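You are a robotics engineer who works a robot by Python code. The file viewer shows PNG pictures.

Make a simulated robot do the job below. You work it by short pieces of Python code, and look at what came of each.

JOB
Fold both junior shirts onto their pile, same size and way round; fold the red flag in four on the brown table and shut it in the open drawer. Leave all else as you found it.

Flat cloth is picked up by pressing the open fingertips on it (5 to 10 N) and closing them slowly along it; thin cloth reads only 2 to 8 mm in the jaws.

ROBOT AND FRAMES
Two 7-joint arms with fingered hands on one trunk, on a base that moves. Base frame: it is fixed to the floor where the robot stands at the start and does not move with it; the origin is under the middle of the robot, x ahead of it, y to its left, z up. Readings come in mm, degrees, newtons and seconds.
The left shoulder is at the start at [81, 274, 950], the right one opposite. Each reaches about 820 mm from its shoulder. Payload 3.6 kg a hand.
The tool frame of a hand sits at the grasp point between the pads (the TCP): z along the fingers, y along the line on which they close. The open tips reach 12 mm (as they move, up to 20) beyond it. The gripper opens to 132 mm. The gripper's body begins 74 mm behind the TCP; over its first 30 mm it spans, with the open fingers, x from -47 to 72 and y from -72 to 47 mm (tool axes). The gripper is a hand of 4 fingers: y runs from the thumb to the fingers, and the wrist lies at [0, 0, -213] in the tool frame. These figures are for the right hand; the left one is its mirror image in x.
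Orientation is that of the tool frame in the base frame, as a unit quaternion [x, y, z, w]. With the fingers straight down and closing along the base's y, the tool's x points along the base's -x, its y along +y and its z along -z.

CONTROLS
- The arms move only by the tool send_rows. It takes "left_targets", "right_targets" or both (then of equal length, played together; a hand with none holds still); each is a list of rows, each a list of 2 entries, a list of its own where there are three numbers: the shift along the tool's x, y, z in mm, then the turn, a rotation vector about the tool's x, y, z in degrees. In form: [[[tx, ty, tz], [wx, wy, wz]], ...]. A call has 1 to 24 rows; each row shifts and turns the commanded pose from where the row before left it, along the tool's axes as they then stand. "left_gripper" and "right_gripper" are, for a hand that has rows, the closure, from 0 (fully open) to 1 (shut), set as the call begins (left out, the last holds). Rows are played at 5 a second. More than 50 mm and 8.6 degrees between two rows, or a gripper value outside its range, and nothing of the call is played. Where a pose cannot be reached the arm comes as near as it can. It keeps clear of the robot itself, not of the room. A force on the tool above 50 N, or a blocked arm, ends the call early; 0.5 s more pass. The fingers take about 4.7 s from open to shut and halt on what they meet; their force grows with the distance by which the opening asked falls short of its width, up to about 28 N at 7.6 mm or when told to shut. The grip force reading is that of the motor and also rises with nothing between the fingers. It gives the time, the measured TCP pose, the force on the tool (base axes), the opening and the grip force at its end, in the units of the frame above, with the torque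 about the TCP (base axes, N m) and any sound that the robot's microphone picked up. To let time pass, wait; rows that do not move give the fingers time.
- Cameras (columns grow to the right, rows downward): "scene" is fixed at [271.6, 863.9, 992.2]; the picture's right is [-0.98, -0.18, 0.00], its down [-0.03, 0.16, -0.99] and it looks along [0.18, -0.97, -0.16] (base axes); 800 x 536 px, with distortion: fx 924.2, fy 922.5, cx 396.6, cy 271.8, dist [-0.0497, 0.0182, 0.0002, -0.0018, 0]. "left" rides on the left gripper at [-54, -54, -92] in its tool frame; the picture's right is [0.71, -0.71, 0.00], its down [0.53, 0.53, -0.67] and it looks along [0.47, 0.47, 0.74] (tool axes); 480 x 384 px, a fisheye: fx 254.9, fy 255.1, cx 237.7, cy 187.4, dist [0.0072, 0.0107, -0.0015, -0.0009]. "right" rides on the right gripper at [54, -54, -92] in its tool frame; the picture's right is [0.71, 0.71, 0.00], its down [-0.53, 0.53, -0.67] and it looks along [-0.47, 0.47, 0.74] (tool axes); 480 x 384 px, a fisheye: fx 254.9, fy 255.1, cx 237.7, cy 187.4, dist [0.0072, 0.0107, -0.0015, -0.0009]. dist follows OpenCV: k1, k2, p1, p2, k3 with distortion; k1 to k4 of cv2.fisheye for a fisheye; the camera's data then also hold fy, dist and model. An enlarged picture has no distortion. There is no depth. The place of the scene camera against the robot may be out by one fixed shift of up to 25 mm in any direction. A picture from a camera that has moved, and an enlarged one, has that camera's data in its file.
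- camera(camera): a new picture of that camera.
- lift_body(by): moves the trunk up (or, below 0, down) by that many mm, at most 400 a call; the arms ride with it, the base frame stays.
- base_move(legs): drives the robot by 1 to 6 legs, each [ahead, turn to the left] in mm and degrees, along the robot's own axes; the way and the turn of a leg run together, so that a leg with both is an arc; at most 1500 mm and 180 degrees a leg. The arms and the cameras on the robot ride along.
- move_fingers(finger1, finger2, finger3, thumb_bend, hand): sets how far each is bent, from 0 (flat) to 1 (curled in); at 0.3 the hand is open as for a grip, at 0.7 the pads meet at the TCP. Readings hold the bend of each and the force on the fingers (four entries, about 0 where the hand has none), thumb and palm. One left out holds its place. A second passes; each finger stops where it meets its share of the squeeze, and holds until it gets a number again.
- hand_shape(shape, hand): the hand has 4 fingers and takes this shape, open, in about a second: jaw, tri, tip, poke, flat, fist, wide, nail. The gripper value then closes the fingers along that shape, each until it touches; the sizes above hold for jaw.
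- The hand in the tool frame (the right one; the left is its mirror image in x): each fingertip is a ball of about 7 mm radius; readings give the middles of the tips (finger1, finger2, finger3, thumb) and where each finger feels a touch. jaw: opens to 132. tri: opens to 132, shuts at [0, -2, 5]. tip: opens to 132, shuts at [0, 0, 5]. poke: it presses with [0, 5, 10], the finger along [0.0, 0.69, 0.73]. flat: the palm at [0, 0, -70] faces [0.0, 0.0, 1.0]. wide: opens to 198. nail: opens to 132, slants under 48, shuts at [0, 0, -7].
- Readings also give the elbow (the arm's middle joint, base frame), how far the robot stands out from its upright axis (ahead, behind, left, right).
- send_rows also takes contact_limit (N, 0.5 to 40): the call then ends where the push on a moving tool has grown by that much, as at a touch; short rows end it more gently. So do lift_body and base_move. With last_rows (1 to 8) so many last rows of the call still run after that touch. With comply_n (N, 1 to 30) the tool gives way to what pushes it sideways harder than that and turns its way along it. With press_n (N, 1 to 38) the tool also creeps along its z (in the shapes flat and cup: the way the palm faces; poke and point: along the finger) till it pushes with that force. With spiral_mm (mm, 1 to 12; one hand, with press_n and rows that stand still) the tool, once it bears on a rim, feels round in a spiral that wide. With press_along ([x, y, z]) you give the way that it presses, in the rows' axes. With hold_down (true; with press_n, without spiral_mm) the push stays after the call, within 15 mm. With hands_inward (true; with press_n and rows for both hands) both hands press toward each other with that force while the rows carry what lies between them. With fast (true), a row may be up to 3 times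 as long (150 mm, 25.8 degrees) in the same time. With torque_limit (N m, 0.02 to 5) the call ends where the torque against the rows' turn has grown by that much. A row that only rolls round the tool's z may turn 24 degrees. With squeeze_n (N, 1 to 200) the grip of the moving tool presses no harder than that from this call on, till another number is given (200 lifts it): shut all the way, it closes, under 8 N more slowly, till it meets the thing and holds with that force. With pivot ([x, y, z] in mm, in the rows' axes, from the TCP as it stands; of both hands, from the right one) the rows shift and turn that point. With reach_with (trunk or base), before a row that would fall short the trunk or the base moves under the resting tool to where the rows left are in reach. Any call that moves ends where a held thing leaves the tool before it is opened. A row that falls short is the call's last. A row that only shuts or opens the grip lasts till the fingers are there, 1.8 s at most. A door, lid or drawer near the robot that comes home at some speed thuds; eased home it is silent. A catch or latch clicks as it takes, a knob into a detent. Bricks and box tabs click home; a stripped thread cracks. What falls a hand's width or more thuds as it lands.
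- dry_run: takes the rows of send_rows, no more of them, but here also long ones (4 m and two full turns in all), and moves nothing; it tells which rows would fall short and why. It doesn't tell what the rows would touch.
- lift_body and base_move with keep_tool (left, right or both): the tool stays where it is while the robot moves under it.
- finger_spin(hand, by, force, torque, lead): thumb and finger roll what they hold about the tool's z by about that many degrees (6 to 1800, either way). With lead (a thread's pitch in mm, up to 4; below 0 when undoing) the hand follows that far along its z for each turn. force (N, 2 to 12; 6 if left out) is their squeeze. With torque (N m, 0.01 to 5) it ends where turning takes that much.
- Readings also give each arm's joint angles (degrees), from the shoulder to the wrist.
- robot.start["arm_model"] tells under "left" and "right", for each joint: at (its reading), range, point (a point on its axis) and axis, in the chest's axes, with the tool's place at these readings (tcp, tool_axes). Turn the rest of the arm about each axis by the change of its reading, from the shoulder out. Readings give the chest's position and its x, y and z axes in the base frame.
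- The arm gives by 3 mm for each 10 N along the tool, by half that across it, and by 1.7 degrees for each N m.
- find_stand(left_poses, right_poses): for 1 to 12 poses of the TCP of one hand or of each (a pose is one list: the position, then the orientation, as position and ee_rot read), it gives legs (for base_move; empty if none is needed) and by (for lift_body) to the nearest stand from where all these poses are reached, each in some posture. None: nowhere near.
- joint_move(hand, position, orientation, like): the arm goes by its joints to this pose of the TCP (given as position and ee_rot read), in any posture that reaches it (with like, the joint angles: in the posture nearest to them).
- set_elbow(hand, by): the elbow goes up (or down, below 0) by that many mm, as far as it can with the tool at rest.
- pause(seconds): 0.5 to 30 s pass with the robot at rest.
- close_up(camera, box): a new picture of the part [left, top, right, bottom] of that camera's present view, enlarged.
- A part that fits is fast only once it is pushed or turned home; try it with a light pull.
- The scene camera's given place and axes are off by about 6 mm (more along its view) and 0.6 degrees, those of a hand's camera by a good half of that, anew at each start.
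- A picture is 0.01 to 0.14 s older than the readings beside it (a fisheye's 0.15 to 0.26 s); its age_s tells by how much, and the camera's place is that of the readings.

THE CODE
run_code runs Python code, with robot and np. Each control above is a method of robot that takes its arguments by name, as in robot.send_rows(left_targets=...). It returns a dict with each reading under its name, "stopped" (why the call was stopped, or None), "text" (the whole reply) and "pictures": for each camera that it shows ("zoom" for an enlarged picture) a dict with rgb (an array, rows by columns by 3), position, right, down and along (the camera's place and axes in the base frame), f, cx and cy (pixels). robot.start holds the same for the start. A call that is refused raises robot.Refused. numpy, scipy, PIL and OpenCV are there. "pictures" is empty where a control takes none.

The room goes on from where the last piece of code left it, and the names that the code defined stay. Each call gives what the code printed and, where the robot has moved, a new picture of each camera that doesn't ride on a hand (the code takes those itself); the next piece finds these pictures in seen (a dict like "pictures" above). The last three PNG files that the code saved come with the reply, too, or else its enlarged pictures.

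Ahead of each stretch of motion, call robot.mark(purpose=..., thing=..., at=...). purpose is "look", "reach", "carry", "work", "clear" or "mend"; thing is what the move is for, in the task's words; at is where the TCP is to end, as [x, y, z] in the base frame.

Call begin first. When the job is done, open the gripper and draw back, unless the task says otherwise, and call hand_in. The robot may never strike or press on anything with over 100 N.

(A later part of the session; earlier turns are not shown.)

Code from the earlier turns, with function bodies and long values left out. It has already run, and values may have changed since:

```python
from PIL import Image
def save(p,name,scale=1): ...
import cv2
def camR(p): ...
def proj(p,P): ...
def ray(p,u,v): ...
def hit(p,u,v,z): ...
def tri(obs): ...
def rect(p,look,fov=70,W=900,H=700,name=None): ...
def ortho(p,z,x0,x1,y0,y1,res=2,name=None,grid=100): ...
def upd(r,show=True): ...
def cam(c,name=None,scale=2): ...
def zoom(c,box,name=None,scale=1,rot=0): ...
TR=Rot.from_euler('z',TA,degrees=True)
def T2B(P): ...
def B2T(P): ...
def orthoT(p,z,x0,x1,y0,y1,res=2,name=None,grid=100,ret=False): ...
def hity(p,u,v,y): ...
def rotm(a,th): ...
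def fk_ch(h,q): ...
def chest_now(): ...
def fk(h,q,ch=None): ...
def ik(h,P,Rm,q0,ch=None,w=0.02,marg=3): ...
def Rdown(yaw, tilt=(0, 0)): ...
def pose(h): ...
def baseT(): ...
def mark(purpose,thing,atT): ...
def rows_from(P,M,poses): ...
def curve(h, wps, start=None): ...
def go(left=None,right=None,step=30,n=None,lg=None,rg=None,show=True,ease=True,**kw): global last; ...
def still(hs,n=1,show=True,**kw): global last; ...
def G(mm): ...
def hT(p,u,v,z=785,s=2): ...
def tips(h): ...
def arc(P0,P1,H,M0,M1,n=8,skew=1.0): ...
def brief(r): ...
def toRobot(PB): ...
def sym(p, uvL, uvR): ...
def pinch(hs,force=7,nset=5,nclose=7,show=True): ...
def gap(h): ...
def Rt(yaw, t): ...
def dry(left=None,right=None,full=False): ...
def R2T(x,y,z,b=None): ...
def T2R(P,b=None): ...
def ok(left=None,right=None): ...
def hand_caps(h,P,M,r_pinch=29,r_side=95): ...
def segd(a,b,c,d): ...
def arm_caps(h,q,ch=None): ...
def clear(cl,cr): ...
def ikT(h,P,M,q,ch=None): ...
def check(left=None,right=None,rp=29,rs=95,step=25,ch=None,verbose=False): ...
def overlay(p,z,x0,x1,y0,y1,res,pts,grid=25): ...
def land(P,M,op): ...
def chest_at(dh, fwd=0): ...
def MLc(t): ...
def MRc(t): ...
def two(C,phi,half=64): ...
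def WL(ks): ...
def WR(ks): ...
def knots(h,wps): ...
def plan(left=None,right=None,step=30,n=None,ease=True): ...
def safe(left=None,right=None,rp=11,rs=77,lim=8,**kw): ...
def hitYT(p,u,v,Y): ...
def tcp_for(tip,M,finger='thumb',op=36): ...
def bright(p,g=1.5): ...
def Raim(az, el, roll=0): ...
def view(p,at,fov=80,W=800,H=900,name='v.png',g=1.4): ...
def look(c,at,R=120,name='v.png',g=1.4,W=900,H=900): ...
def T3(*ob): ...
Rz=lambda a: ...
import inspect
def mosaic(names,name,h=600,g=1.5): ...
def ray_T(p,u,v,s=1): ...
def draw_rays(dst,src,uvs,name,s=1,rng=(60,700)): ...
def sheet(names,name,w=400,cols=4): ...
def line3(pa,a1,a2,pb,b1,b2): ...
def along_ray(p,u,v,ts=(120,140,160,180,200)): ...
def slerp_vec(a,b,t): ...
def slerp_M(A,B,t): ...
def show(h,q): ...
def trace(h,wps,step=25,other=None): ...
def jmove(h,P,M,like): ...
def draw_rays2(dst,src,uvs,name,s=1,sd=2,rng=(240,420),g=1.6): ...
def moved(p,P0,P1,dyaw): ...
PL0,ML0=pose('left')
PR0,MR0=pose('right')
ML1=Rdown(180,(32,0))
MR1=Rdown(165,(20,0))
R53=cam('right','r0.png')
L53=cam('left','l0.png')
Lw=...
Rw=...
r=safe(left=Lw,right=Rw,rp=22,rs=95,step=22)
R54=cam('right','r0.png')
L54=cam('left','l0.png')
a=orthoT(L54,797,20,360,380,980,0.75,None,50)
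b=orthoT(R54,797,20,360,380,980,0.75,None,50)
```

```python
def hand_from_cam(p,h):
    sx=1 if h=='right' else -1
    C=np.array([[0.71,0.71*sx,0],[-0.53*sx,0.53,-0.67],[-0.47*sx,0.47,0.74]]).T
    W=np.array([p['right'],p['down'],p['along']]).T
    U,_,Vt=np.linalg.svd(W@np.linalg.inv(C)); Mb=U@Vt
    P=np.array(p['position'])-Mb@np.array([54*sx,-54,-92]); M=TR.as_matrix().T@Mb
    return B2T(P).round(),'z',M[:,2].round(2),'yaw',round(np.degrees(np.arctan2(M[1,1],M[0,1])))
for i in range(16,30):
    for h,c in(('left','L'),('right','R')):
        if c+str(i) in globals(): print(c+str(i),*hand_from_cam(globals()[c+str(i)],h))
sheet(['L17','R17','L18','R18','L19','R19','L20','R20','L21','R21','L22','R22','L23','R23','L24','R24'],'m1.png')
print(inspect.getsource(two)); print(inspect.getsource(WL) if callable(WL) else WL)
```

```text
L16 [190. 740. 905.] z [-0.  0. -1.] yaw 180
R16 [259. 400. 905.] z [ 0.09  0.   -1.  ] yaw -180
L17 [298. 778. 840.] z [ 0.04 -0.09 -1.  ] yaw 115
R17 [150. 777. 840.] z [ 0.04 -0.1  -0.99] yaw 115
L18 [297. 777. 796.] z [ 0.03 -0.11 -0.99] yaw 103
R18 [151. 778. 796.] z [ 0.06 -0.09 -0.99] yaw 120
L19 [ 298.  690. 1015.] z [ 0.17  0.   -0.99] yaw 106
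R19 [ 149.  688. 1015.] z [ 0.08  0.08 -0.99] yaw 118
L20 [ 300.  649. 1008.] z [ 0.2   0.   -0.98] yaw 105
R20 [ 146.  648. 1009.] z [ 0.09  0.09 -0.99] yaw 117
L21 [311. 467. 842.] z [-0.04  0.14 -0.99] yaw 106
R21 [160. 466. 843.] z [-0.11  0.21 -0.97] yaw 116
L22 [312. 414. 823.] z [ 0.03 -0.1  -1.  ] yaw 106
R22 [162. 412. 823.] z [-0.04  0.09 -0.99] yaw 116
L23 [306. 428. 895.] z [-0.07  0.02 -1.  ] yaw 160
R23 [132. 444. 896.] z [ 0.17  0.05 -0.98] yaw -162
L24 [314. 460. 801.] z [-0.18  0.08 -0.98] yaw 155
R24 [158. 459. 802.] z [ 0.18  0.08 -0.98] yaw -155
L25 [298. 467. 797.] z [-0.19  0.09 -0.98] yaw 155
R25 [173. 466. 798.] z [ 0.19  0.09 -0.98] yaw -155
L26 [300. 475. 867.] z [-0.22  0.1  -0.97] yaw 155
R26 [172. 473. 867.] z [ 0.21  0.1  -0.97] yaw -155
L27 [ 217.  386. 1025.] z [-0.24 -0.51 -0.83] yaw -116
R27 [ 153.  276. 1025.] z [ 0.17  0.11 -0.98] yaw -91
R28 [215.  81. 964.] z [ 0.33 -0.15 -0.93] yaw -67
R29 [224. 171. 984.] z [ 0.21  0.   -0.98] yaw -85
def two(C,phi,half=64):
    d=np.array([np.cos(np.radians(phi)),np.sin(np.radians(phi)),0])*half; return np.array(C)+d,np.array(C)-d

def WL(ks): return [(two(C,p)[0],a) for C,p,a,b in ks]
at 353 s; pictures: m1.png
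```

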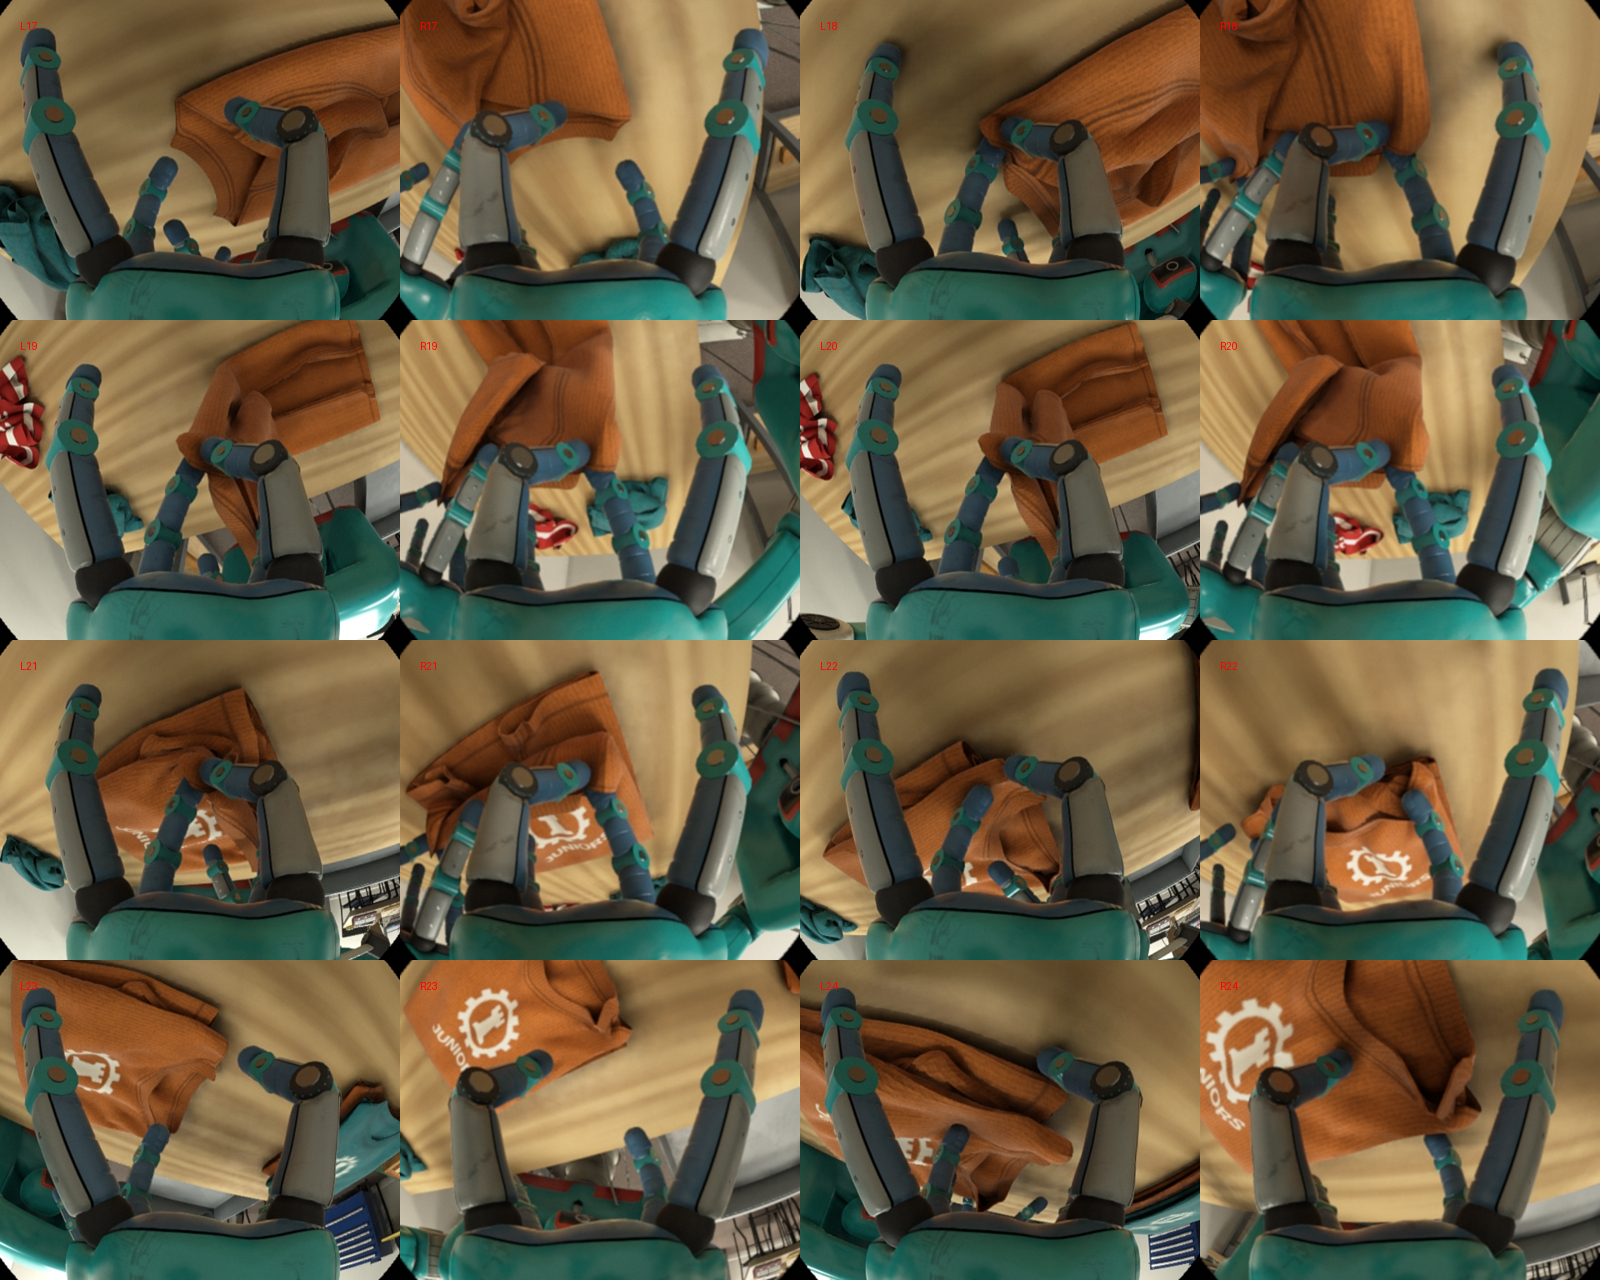

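```python
mark('reach','teal junior shirt, collar end',[110,453,800])
r=upd(robot.base_move(legs=[[-60,0],[0,-29]]))
PLg=np.array([250,449,802.]); MLg=Rt(113,6); PRg=np.array([110,454,802.]); MRg=Rt(103,6)
print(MLg[:,2],MRg[:,2])
Lw=[(np.array([255,480,900.]),Rt(135,4)),(PLg+[0,0,45],MLg)]; Rw=[(np.array([70,410,900.]),Rt(118,4)),(PRg+[0,0,45],MRg)]
check(left=Lw+[(PLg,MLg)],right=Rw+[(PRg,MRg)],rp=33,rs=96,verbose=True); dry(left=Lw+[(PLg,MLg)],right=Rw+[(PRg,MRg)])
```

```text
t=355.9 stop=None baseT=[-228.5  719.5  -29.1] chestz=1110.5
 left: T=[184.9 604.2 959.3] z_ax=[ 0.15 -0.08 -0.98] y_ax=[-0.86  0.48 -0.18] F=[0.6 1.1 0. ] open=22.3 ff=0.0 q=[87, 44, -67, 114, -95, 94, 88]
 right: T=[ -0.5 332.3 960.2] z_ax=[ 0.12 -0.07 -0.99] y_ax=[-0.87  0.48 -0.14] F=[-0.7 -0.  -0.2] open=26.4 ff=0.1 q=[77, 67, -59, 128, -90, 92, 77]
  >> stops so far: 1, the hardest at 52 N
[-0.04  0.1  -0.99] [-0.02  0.1  -0.99]
n 14 hands (13.6, 'f2', 'sideB', 10) arms (33.8, 'fore', 'wrist', 13) ik err 1.4 q end {'left': [88, -8, -75, 11, -94, 85, -2], 'right': [72, 32, -73, 94, -100, 83, 123]}
[104, 87, 71, 57, 46, 39, 35, 33, 31, 21, 13, 13, 13, 13] [0.0, 0.0, 0.0, 0.0, 0.0, 0.0, 0.0, 0.0, 0.0, 0.0, 0.0, 0.0, 0.1, 1.4]
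[10 rows] left hand would fall short: row 10 (row 10: the arm would meet the robot's body; short by 19.0 mm and 0.0 degrees; the last pose is in reach with the trunk moved by -50.0 mm; with reach_with the robot looks for a place from which the rows are in reach)
at 356 s; pictures: scene
```

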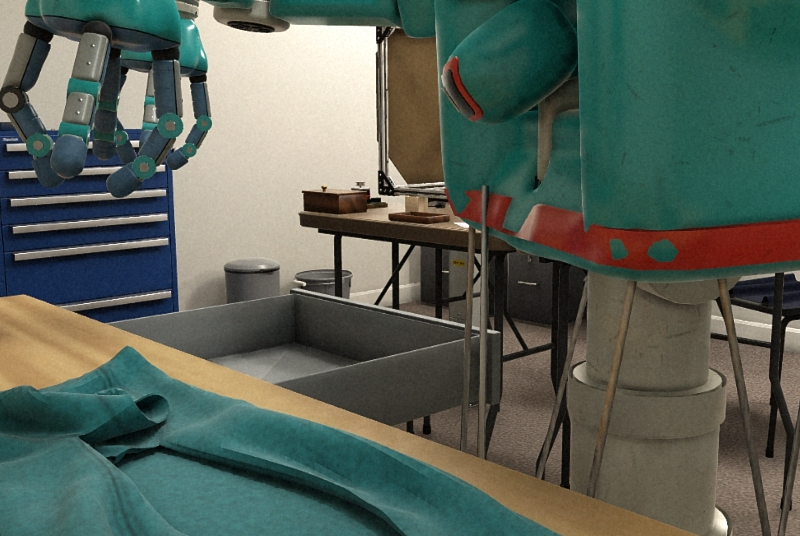

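```python
r=upd(robot.lift_body(by=-80))
PLg=np.array([252,449,802.]); PRg=np.array([109,454,802.])
for yl,yr in ((113,103),(116,98),(110,100),(118,105),(105,112),(120,120),(100,120)):
    print(yl,yr,clear(hand_caps('left',PLg,Rt(yl,4),32,96),hand_caps('right',PRg,Rt(yr,6),32,96)),clear(hand_caps('left',PLg,Rt(yl,4),8,80),hand_caps('right',PRg,Rt(yr,6),8,80)))
```

```text
t=357.4 stop=None baseT=[-228.4  719.5  -29.1] chestz=1032.0
 left: T=[183.7 604.7 880.8] z_ax=[ 0.15 -0.08 -0.99] y_ax=[-0.86  0.48 -0.17] F=[0.6 1.3 0.2] open=22.3 ff=0.0 q=[86, 43, -61, 116, -97, 99, 89]
 right: T=[ -1.3 332.3 880.7] z_ax=[ 0.12 -0.07 -0.99] y_ax=[-0.87  0.48 -0.14] F=[-0.9  0.2 -0.8] open=26.4 ff=0.0 q=[71, 64, -48, 130, -92, 100, 78]
  >> stops so far: 1, the hardest at 52 N
113 103 (np.float64(16.6), 'f2', 'sideB') (np.float64(25.7), 'sideA', 'sideB')
116 98 (np.float64(16.3), 'f2', 'sideB') (np.float64(23.3), 'sideA', 'sideB')
110 100 (np.float64(18.4), 'sideA', 'sideB') (np.float64(18.6), 'sideA', 'sideB')
118 105 (np.float64(13.3), 'f2', 'sideB') (np.float64(33.7), 'sideA', 'sideB')
105 112 (np.float64(16.5), 'sideA', 'thumb') (np.float64(26.3), 'sideA', 'sideB')
120 120 (np.float64(16.5), 'sideA', 'thumb') (np.float64(33.0), 'palm', 'palm')
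100 120 (np.float64(11.9), 'sideA', 'thumb') (np.float64(28.9), 'sideA', 'sideB')
at 357 s; pictures: scene
```

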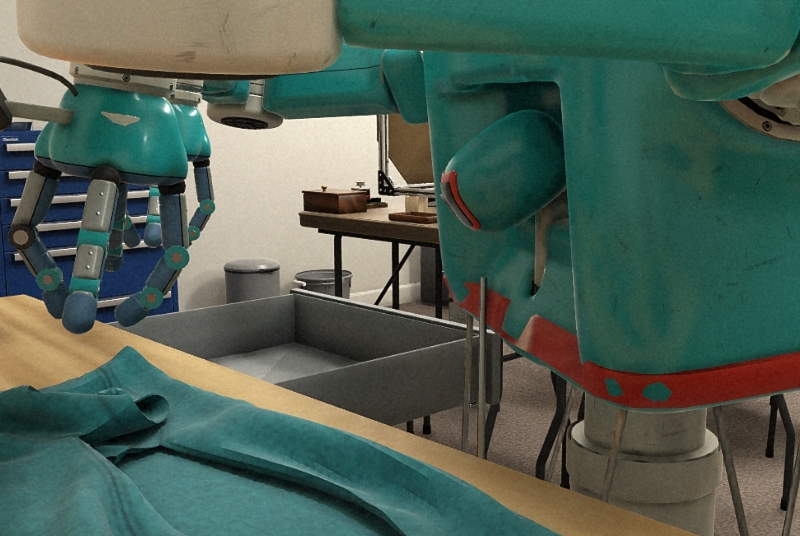

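```python
MLg=Rt(112,4); MRg=Rt(102,6)
Lw=[(np.array([255,500,875.]),Rt(130,2)),(PLg+[0,0,48],MLg)]; Rw=[(np.array([70,420,875.]),Rt(116,4)),(PRg+[0,0,48],MRg)]
dry(left=Lw+[(PLg,MLg)],right=Rw+[(PRg,MRg)])
r=safe(left=Lw,right=Rw,rp=32,rs=96,step=24,lg=G(50),rg=G(50))
R55=cam('right','r0.png'); L55=cam('left','l0.png')
def withtips(p,z,x0,x1,y0,y1,res,poses,r=32):
    im=orthoT(p,z,x0,x1,y0,y1,res,None,20).copy()
    for P,M in poses:
        for t,c in (([0,r,5],(255,0,0)),([0,-r,5],(0,0,255)),([96,0,-9],(255,255,0)),([-96,0,-9],(255,255,0)),([0,0,5],(255,0,255))):
            X=P+M@np.array(t); cv2.circle(im,(int((y1-X[1])/res),int((x1-X[0])/res)),int((7 if t[:2]!=[0,0] else 2)/res),c,1)
    return im
a=withtips(L55,793,40,320,370,560,0.35,[(PLg,MLg),(PRg,MRg)]); b=withtips(R55,793,40,320,370,560,0.35,[(PLg,MLg),(PRg,MRg)])
Image.fromarray(np.hstack([a,b])).save('v1.png')
```

```text
[10 rows] every row is in reach
n 10 hands (14.5, 'sideA', 'sideB', 6) arms (52.4, 'fore', 'wrist', 9) ik err 0.0 q end {'left': [97, 10, -67, 43, -94, 97, 13], 'right': [79, 34, -57, 101, -93, 99, 129]}
[8 rows] every row is in reach
t=360.3 stop=None baseT=[-228.4  719.5  -29.1] chestz=1029.8
 left: T=[252.7 448.7 849.4] z_ax=[-0.03  0.06 -1.  ] y_ax=[-0.37  0.92  0.07] F=[-0.2  0.2 -0.1] open=49.6 ff=0.1 q=[97, 10, -68, 44, -93, 97, 14]
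 right: T=[109.5 454.3 849. ] z_ax=[-0.02  0.1  -0.99] y_ax=[-0.21  0.97  0.1 ] F=[-0.7 -0.1 -0.3] open=49.6 ff=0.1 q=[84, 37, -63, 102, -88, 94, 130]
  >> stops so far: 1, the hardest at 52 N
at 360 s; pictures: scene, r0.png, l0.png, v1.png
```

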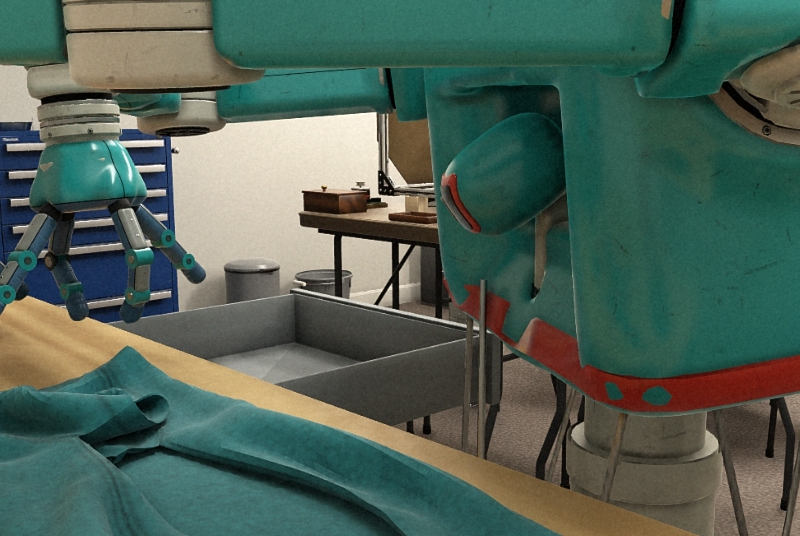

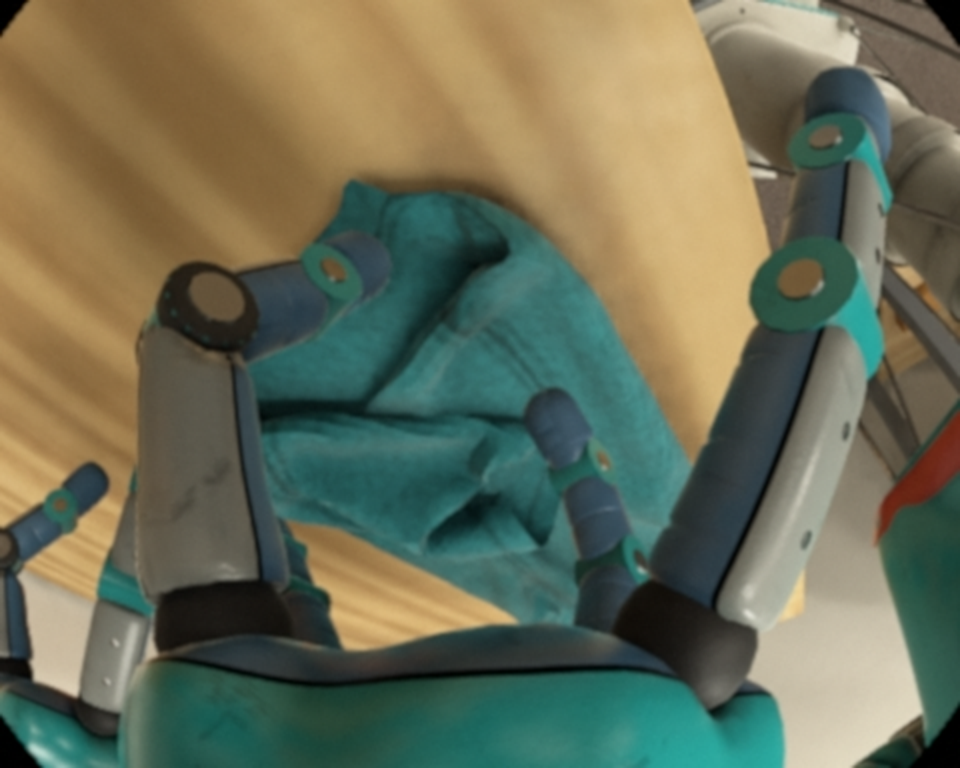

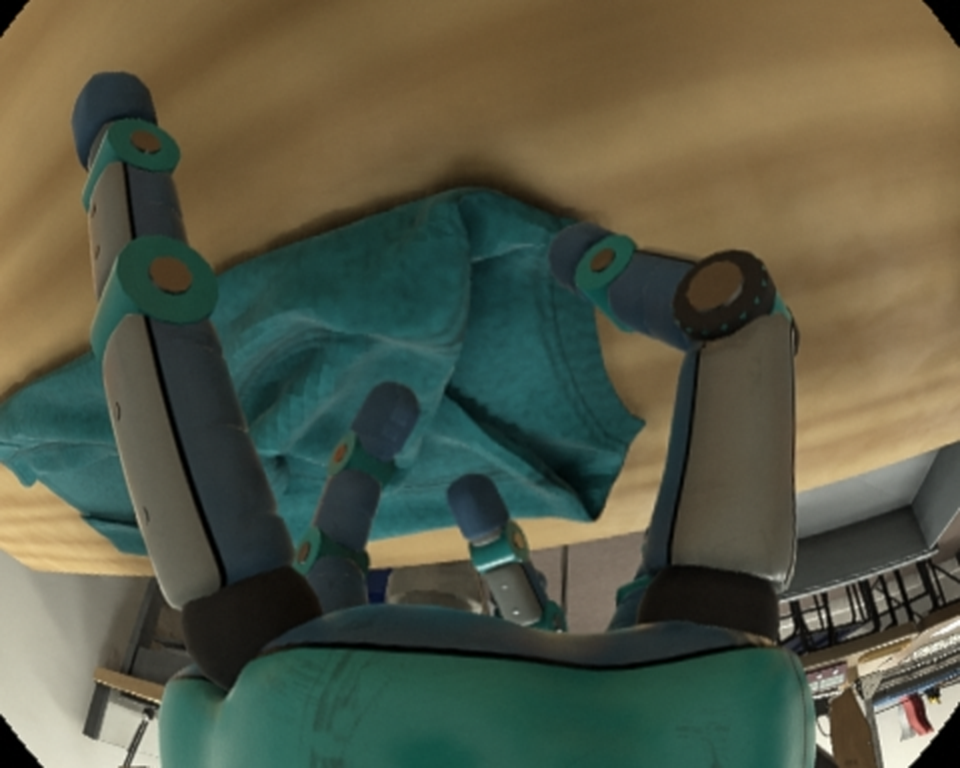

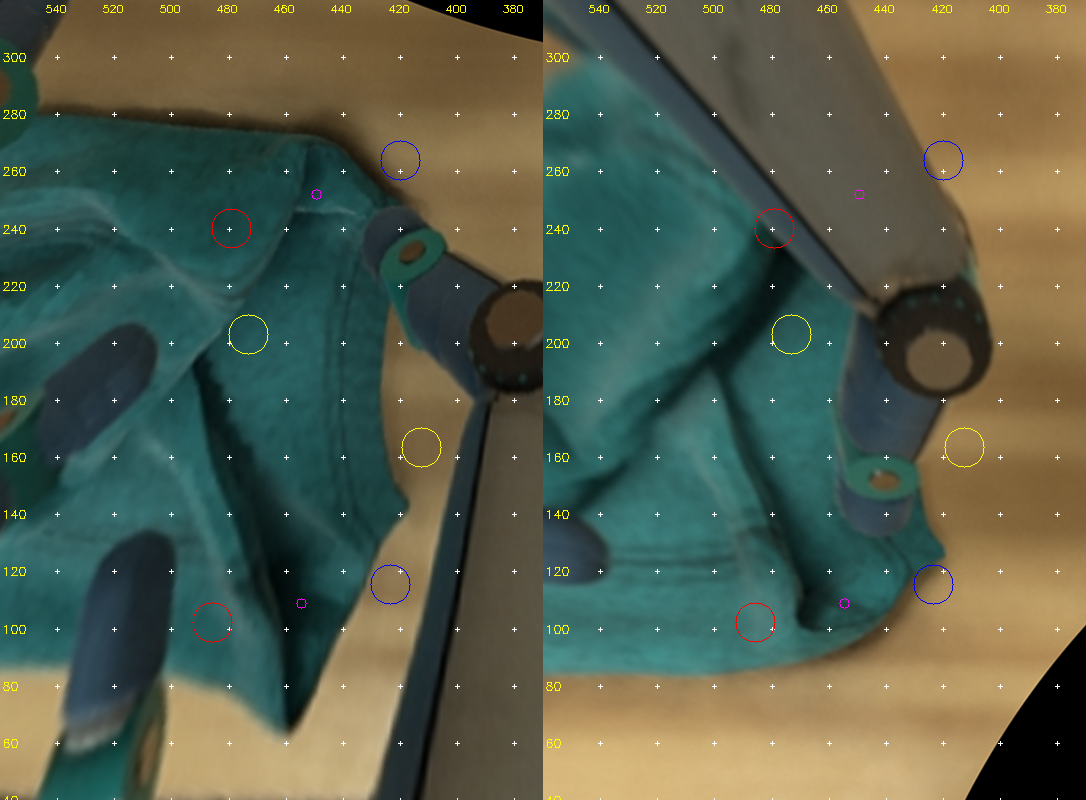

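```python
PLg=np.array([252,449,806.]); PRg=np.array([107,452,806.])
r=go(left=[(PLg,MLg)],right=[(PRg,MRg)],step=16,show=False)
r=pinch(['left','right'],nset=6,nclose=8)
print(gap('left'),gap('right'))
R56=cam('right','r0.png'); L56=cam('left','l0.png')
```

```text
t=367.0 stop=None baseT=[-228.4  719.5  -29.1] chestz=1029.7
 left: T=[251.1 449.9 792.2] z_ax=[-0.03  0.07 -1.  ] y_ax=[-0.38  0.92  0.07] F=[-1.   2.   7.3] open=10.4 ff=27.7 q=[92, 8, -70, 43, -95, 92, 14]
 right: T=[106.6 453.3 796.4] z_ax=[-0.02  0.11 -0.99] y_ax=[-0.21  0.97  0.11] F=[ 0.6 -0.4  6.9] open=2.9 ff=27.8 q=[79, 36, -66, 102, -94, 90, 129]
  >> stops so far: 1, the hardest at 52 N
touch z {'left': np.float64(795.4000000000002), 'right': np.float64(798.6000000000003)} {'left': [[-77.2, -0.3, 4.4], [-0.3, 15.7, 2.1], [74.8, -0.2, 4.0], [0.1, 1.4, 3.4]], 'right': [[74.9, 0.1, 3.8], [0.3, 13.2, 3.7], [-80.9, -0.2, 1.8], [0.5, -0.3, 4.2]]}
14.3 13.5
at 368 s; pictures: scene, r0.png, l0.png
```

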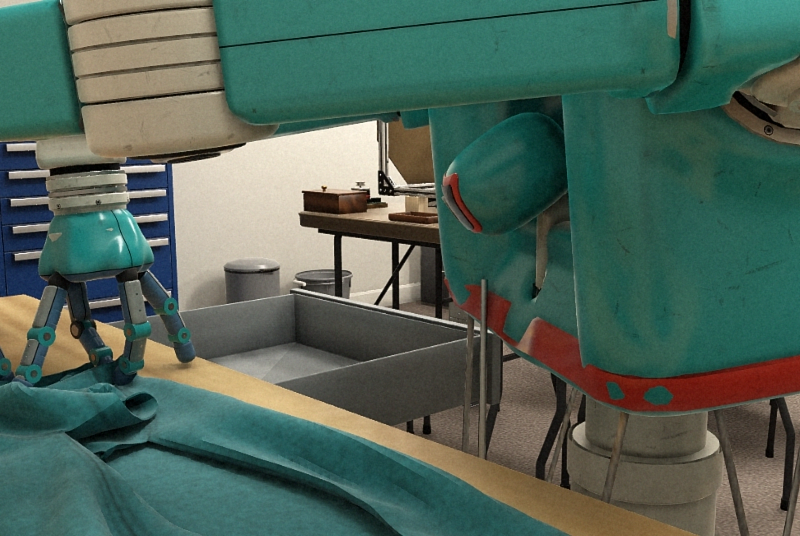

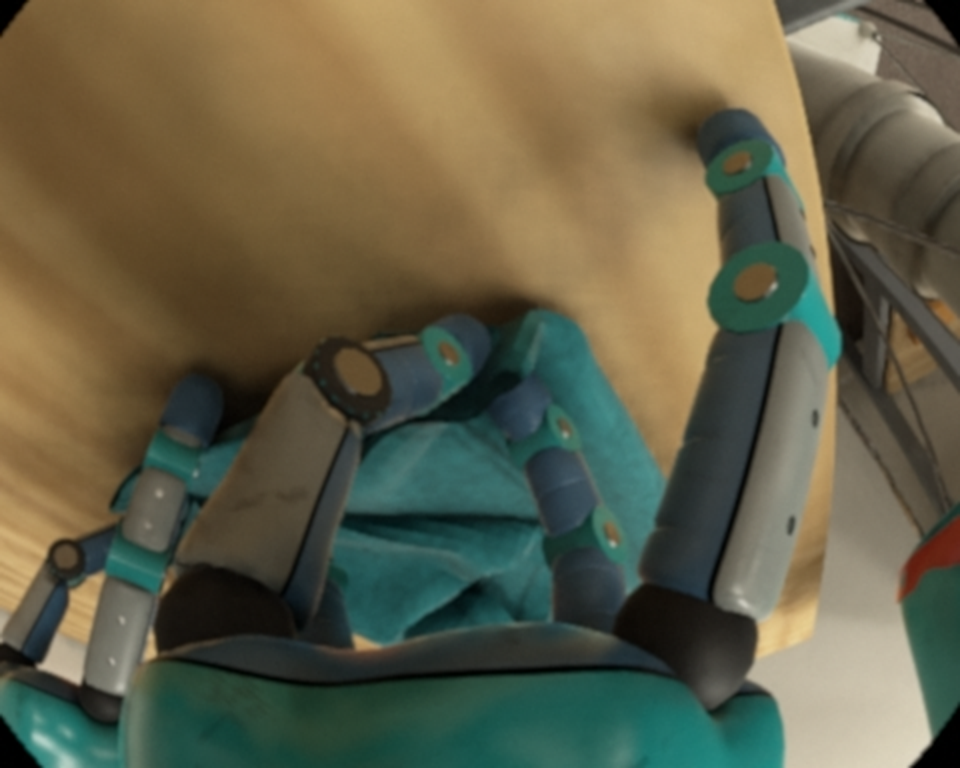

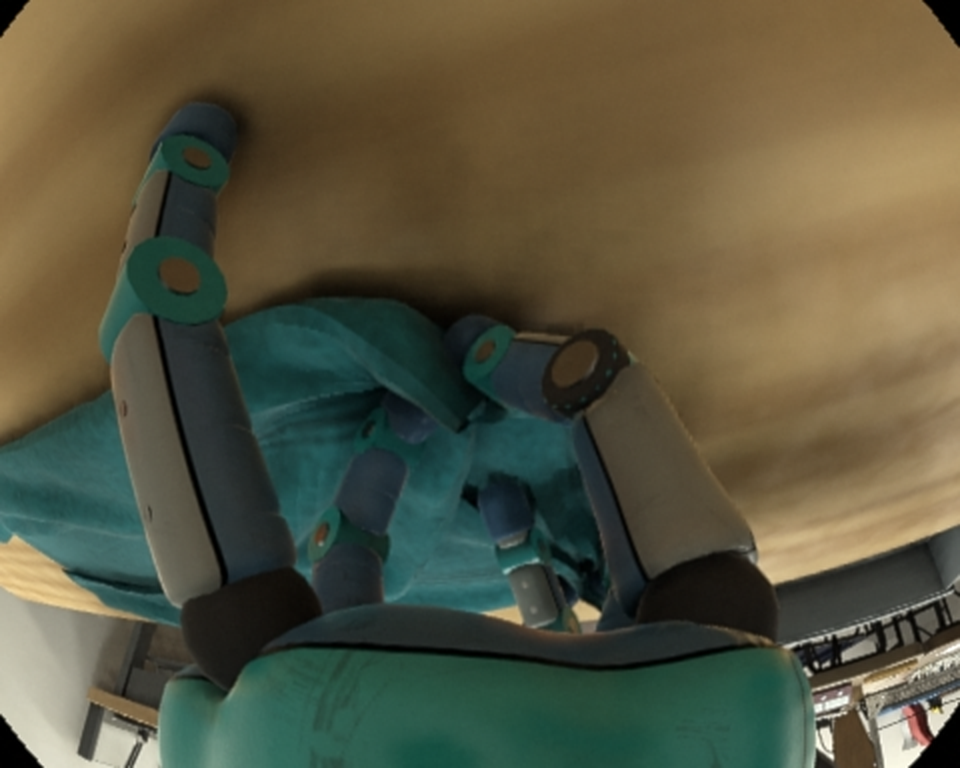

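```python
ks=[(458,850),(480,930),(525,1005),(580,1008),(632,985)]
Lw=[(np.array([252,y-2,z]),Rdown(112,(4*min(1,i/2),0))) for i,(y,z) in enumerate(ks)]; Rw=[(np.array([108,y,z]),Rdown(104+2*i,(3*min(1,i/2),2))) for i,(y,z) in enumerate(ks)]
mark('work','teal junior shirt, fold in half',[108,790,825])
r=safe(left=Lw,right=Rw,rp=14,rs=80,step=22)
print(gap('left'),gap('right'))
R57=cam('right','r0.png'); L57=cam('left','l0.png')
```

```text
n 12 hands (22.4, 'sideA', 'sideB', 0) arms (52.1, 'wrist', 'fore', 11) ik err 0.0 q end {'left': [95, 49, -56, 98, -82, 108, 33], 'right': [109, 15, -58, 90, -80, 100, 139]}
[10 rows] every row is in reach
t=371.4 stop=None baseT=[-228.4  719.5  -29.1] chestz=1030.7
 left: T=[252.6 629.8 981.6] z_ax=[ 0.07  0.   -1.  ] y_ax=[-0.37  0.93 -0.02] F=[0.3 0.5 0. ] open=10.1 ff=28.0 q=[104, 53, -69, 99, -76, 99, 31]
 right: T=[108.2 632.8 980. ] z_ax=[ 0.05  0.03 -1.  ] y_ax=[-0.37  0.93  0.01] F=[-0.6  0.2 -0.2] open=2.9 ff=28.6 q=[113, 17, -64, 90, -75, 95, 138]
  >> stops so far: 1, the hardest at 52 N
13.8 13.5
at 372 s; pictures: scene, r0.png, l0.png
```

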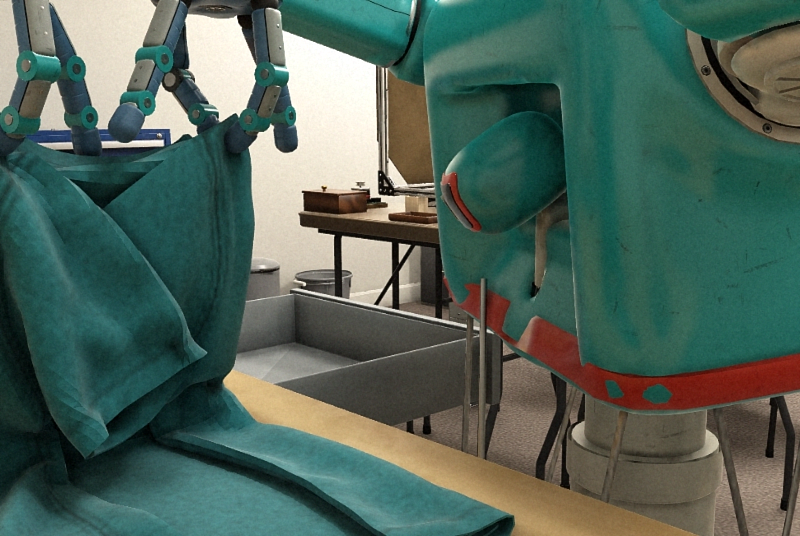

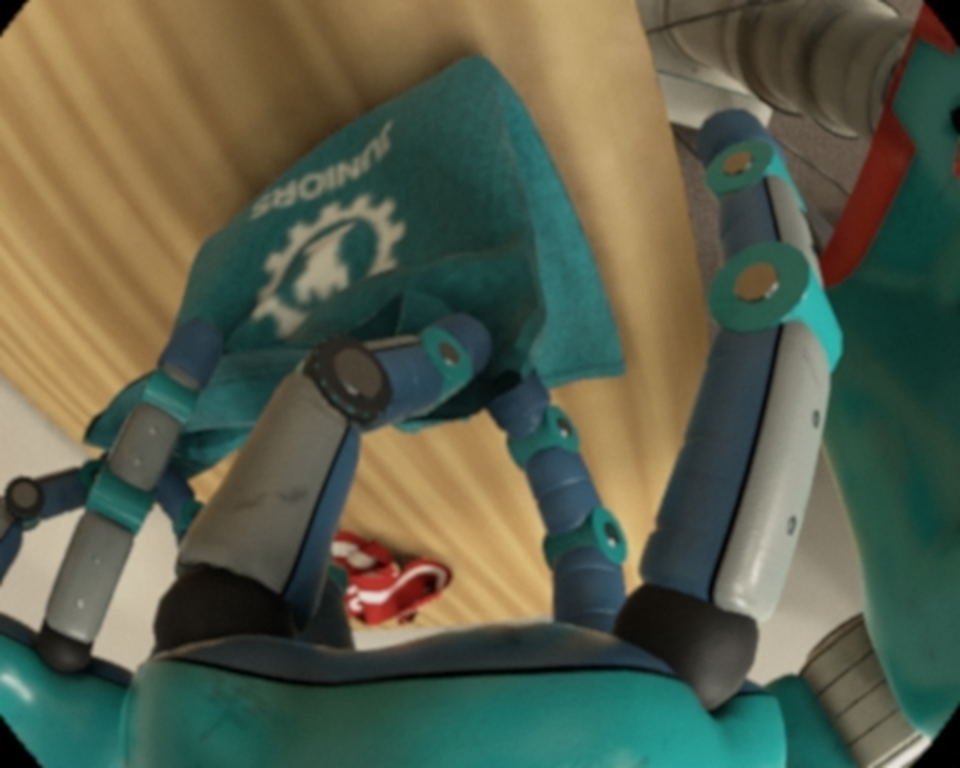

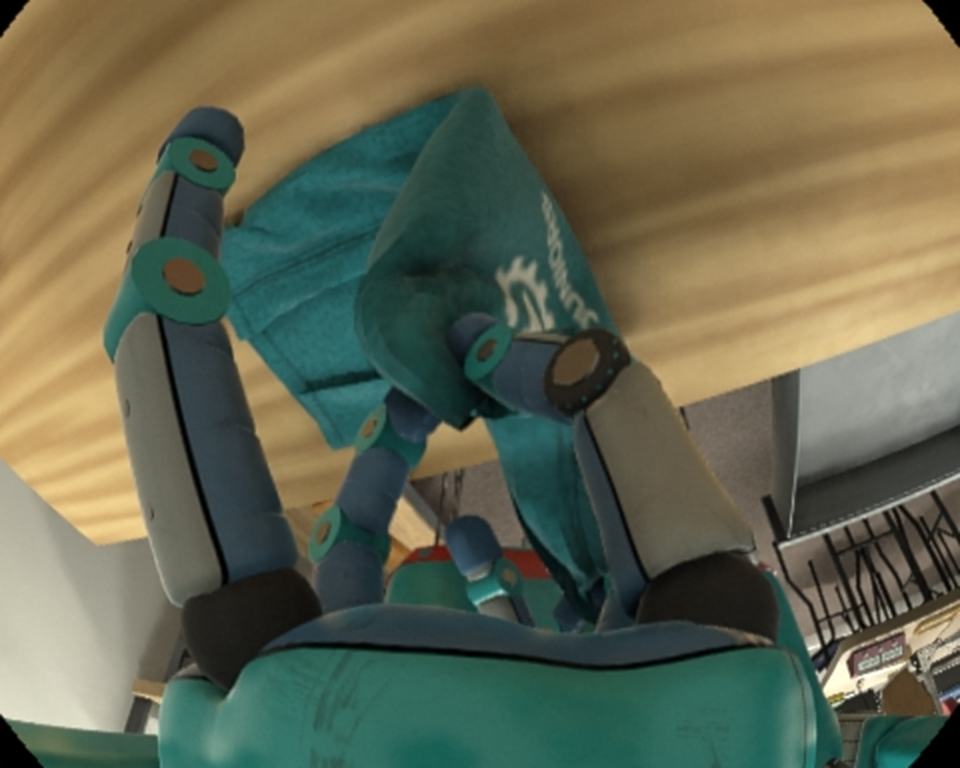

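```python
a=orthoT(L57,792,20,360,480,920,0.6,None,20); b=orthoT(R57,792,20,360,480,920,0.6,None,20)
Image.fromarray(np.hstack([a,b])).save('v1.png')
r=upd(robot.base_move(legs=[[0,27]],keep_tool='both'))
print(gap('left'),gap('right'))
```

```text
t=376.7 stop=None baseT=[-229.6  693.6   -2. ] chestz=1030.4
 left: T=[253.6 631.  981. ] z_ax=[ 0.07  0.   -1.  ] y_ax=[-0.37  0.93 -0.03] F=[-0.2  1.  -0.2] open=10.1 ff=28.0 q=[112, 18, -70, 66, -80, 98, 6]
 right: T=[109.8 634.3 979.8] z_ax=[ 0.05  0.03 -1.  ] y_ax=[-0.38  0.92  0.01] F=[-0.5 -0.1 -0.3] open=2.9 ff=27.8 q=[108, 40, -64, 114, -71, 94, 165]
  >> stops so far: 1, the hardest at 52 N
13.8 13.5
at 377 s; pictures: scene, v1.png
```

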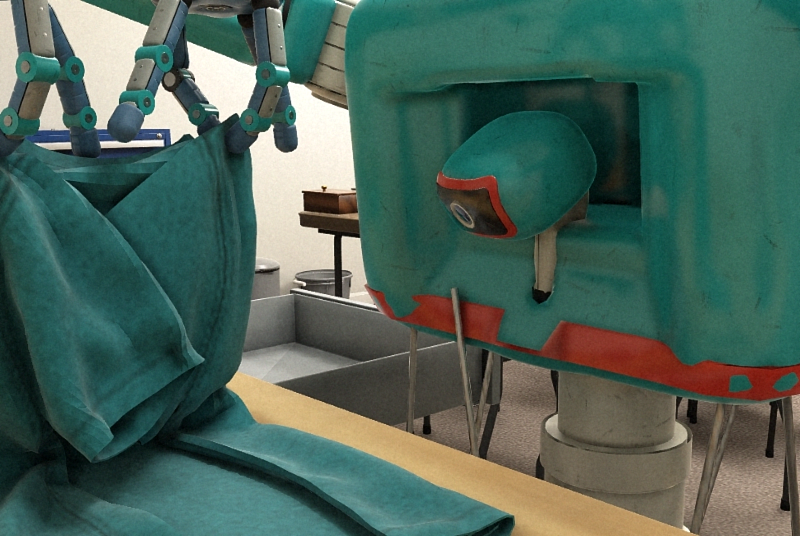

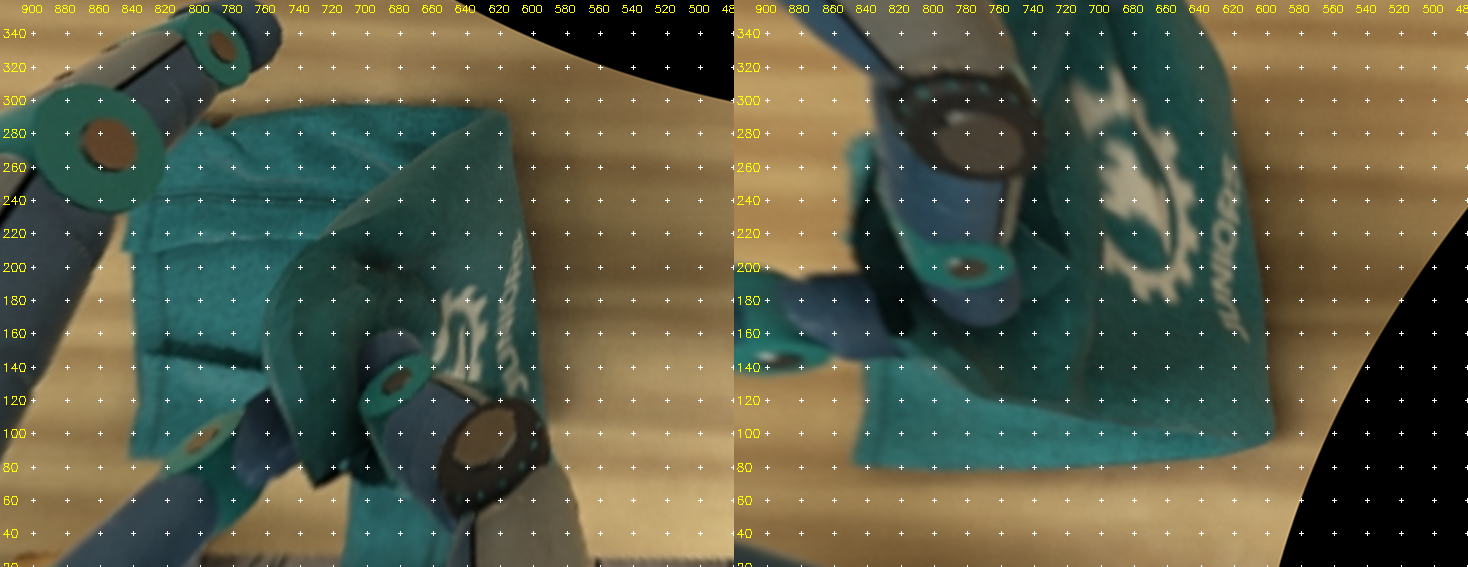

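```python
ks=[(690,950,0),(745,895,6),(778,852,12),(790,834,16)]
Lw=[(np.array([255,y+3,z]),Rdown(114+2*i,(2,-t))) for i,(y,z,t) in enumerate(ks)]; Rw=[(np.array([110,y,z]),Rdown(118+4*i,(0,-t))) for i,(y,z,t) in enumerate(ks)]
r=safe(left=Lw,right=Rw,rp=14,rs=80,step=20)
print(gap('left'),gap('right'))
R58=cam('right','r0.png'); L58=cam('left','l0.png')
a=orthoT(L58,800,20,360,520,920,0.55,None,20); b=orthoT(R58,800,20,360,520,920,0.55,None,20)
Image.fromarray(np.hstack([a,b])).save('v1.png')
```

```text
n 8 hands (31.5, 'sideA', 'thumb', 7) arms (36.3, 'fore', 'wrist', 7) ik err 0.0 q end {'left': [82, 52, -69, 102, -87, 74, 9], 'right': [109, -3, -81, 72, -80, 97, 143]}
[6 rows] right hand would fall short: row 5, 6 (row 5: the arm would meet the robot's body; short by 4.0 mm and 0.0 degrees; the last pose is in reach with the trunk moved by -200.0 mm; with reach_with the robot looks for a place from which the rows are in reach)
NOT RUN
13.8 13.5
at 378 s; pictures: scene, r0.png, l0.png, v1.png
```

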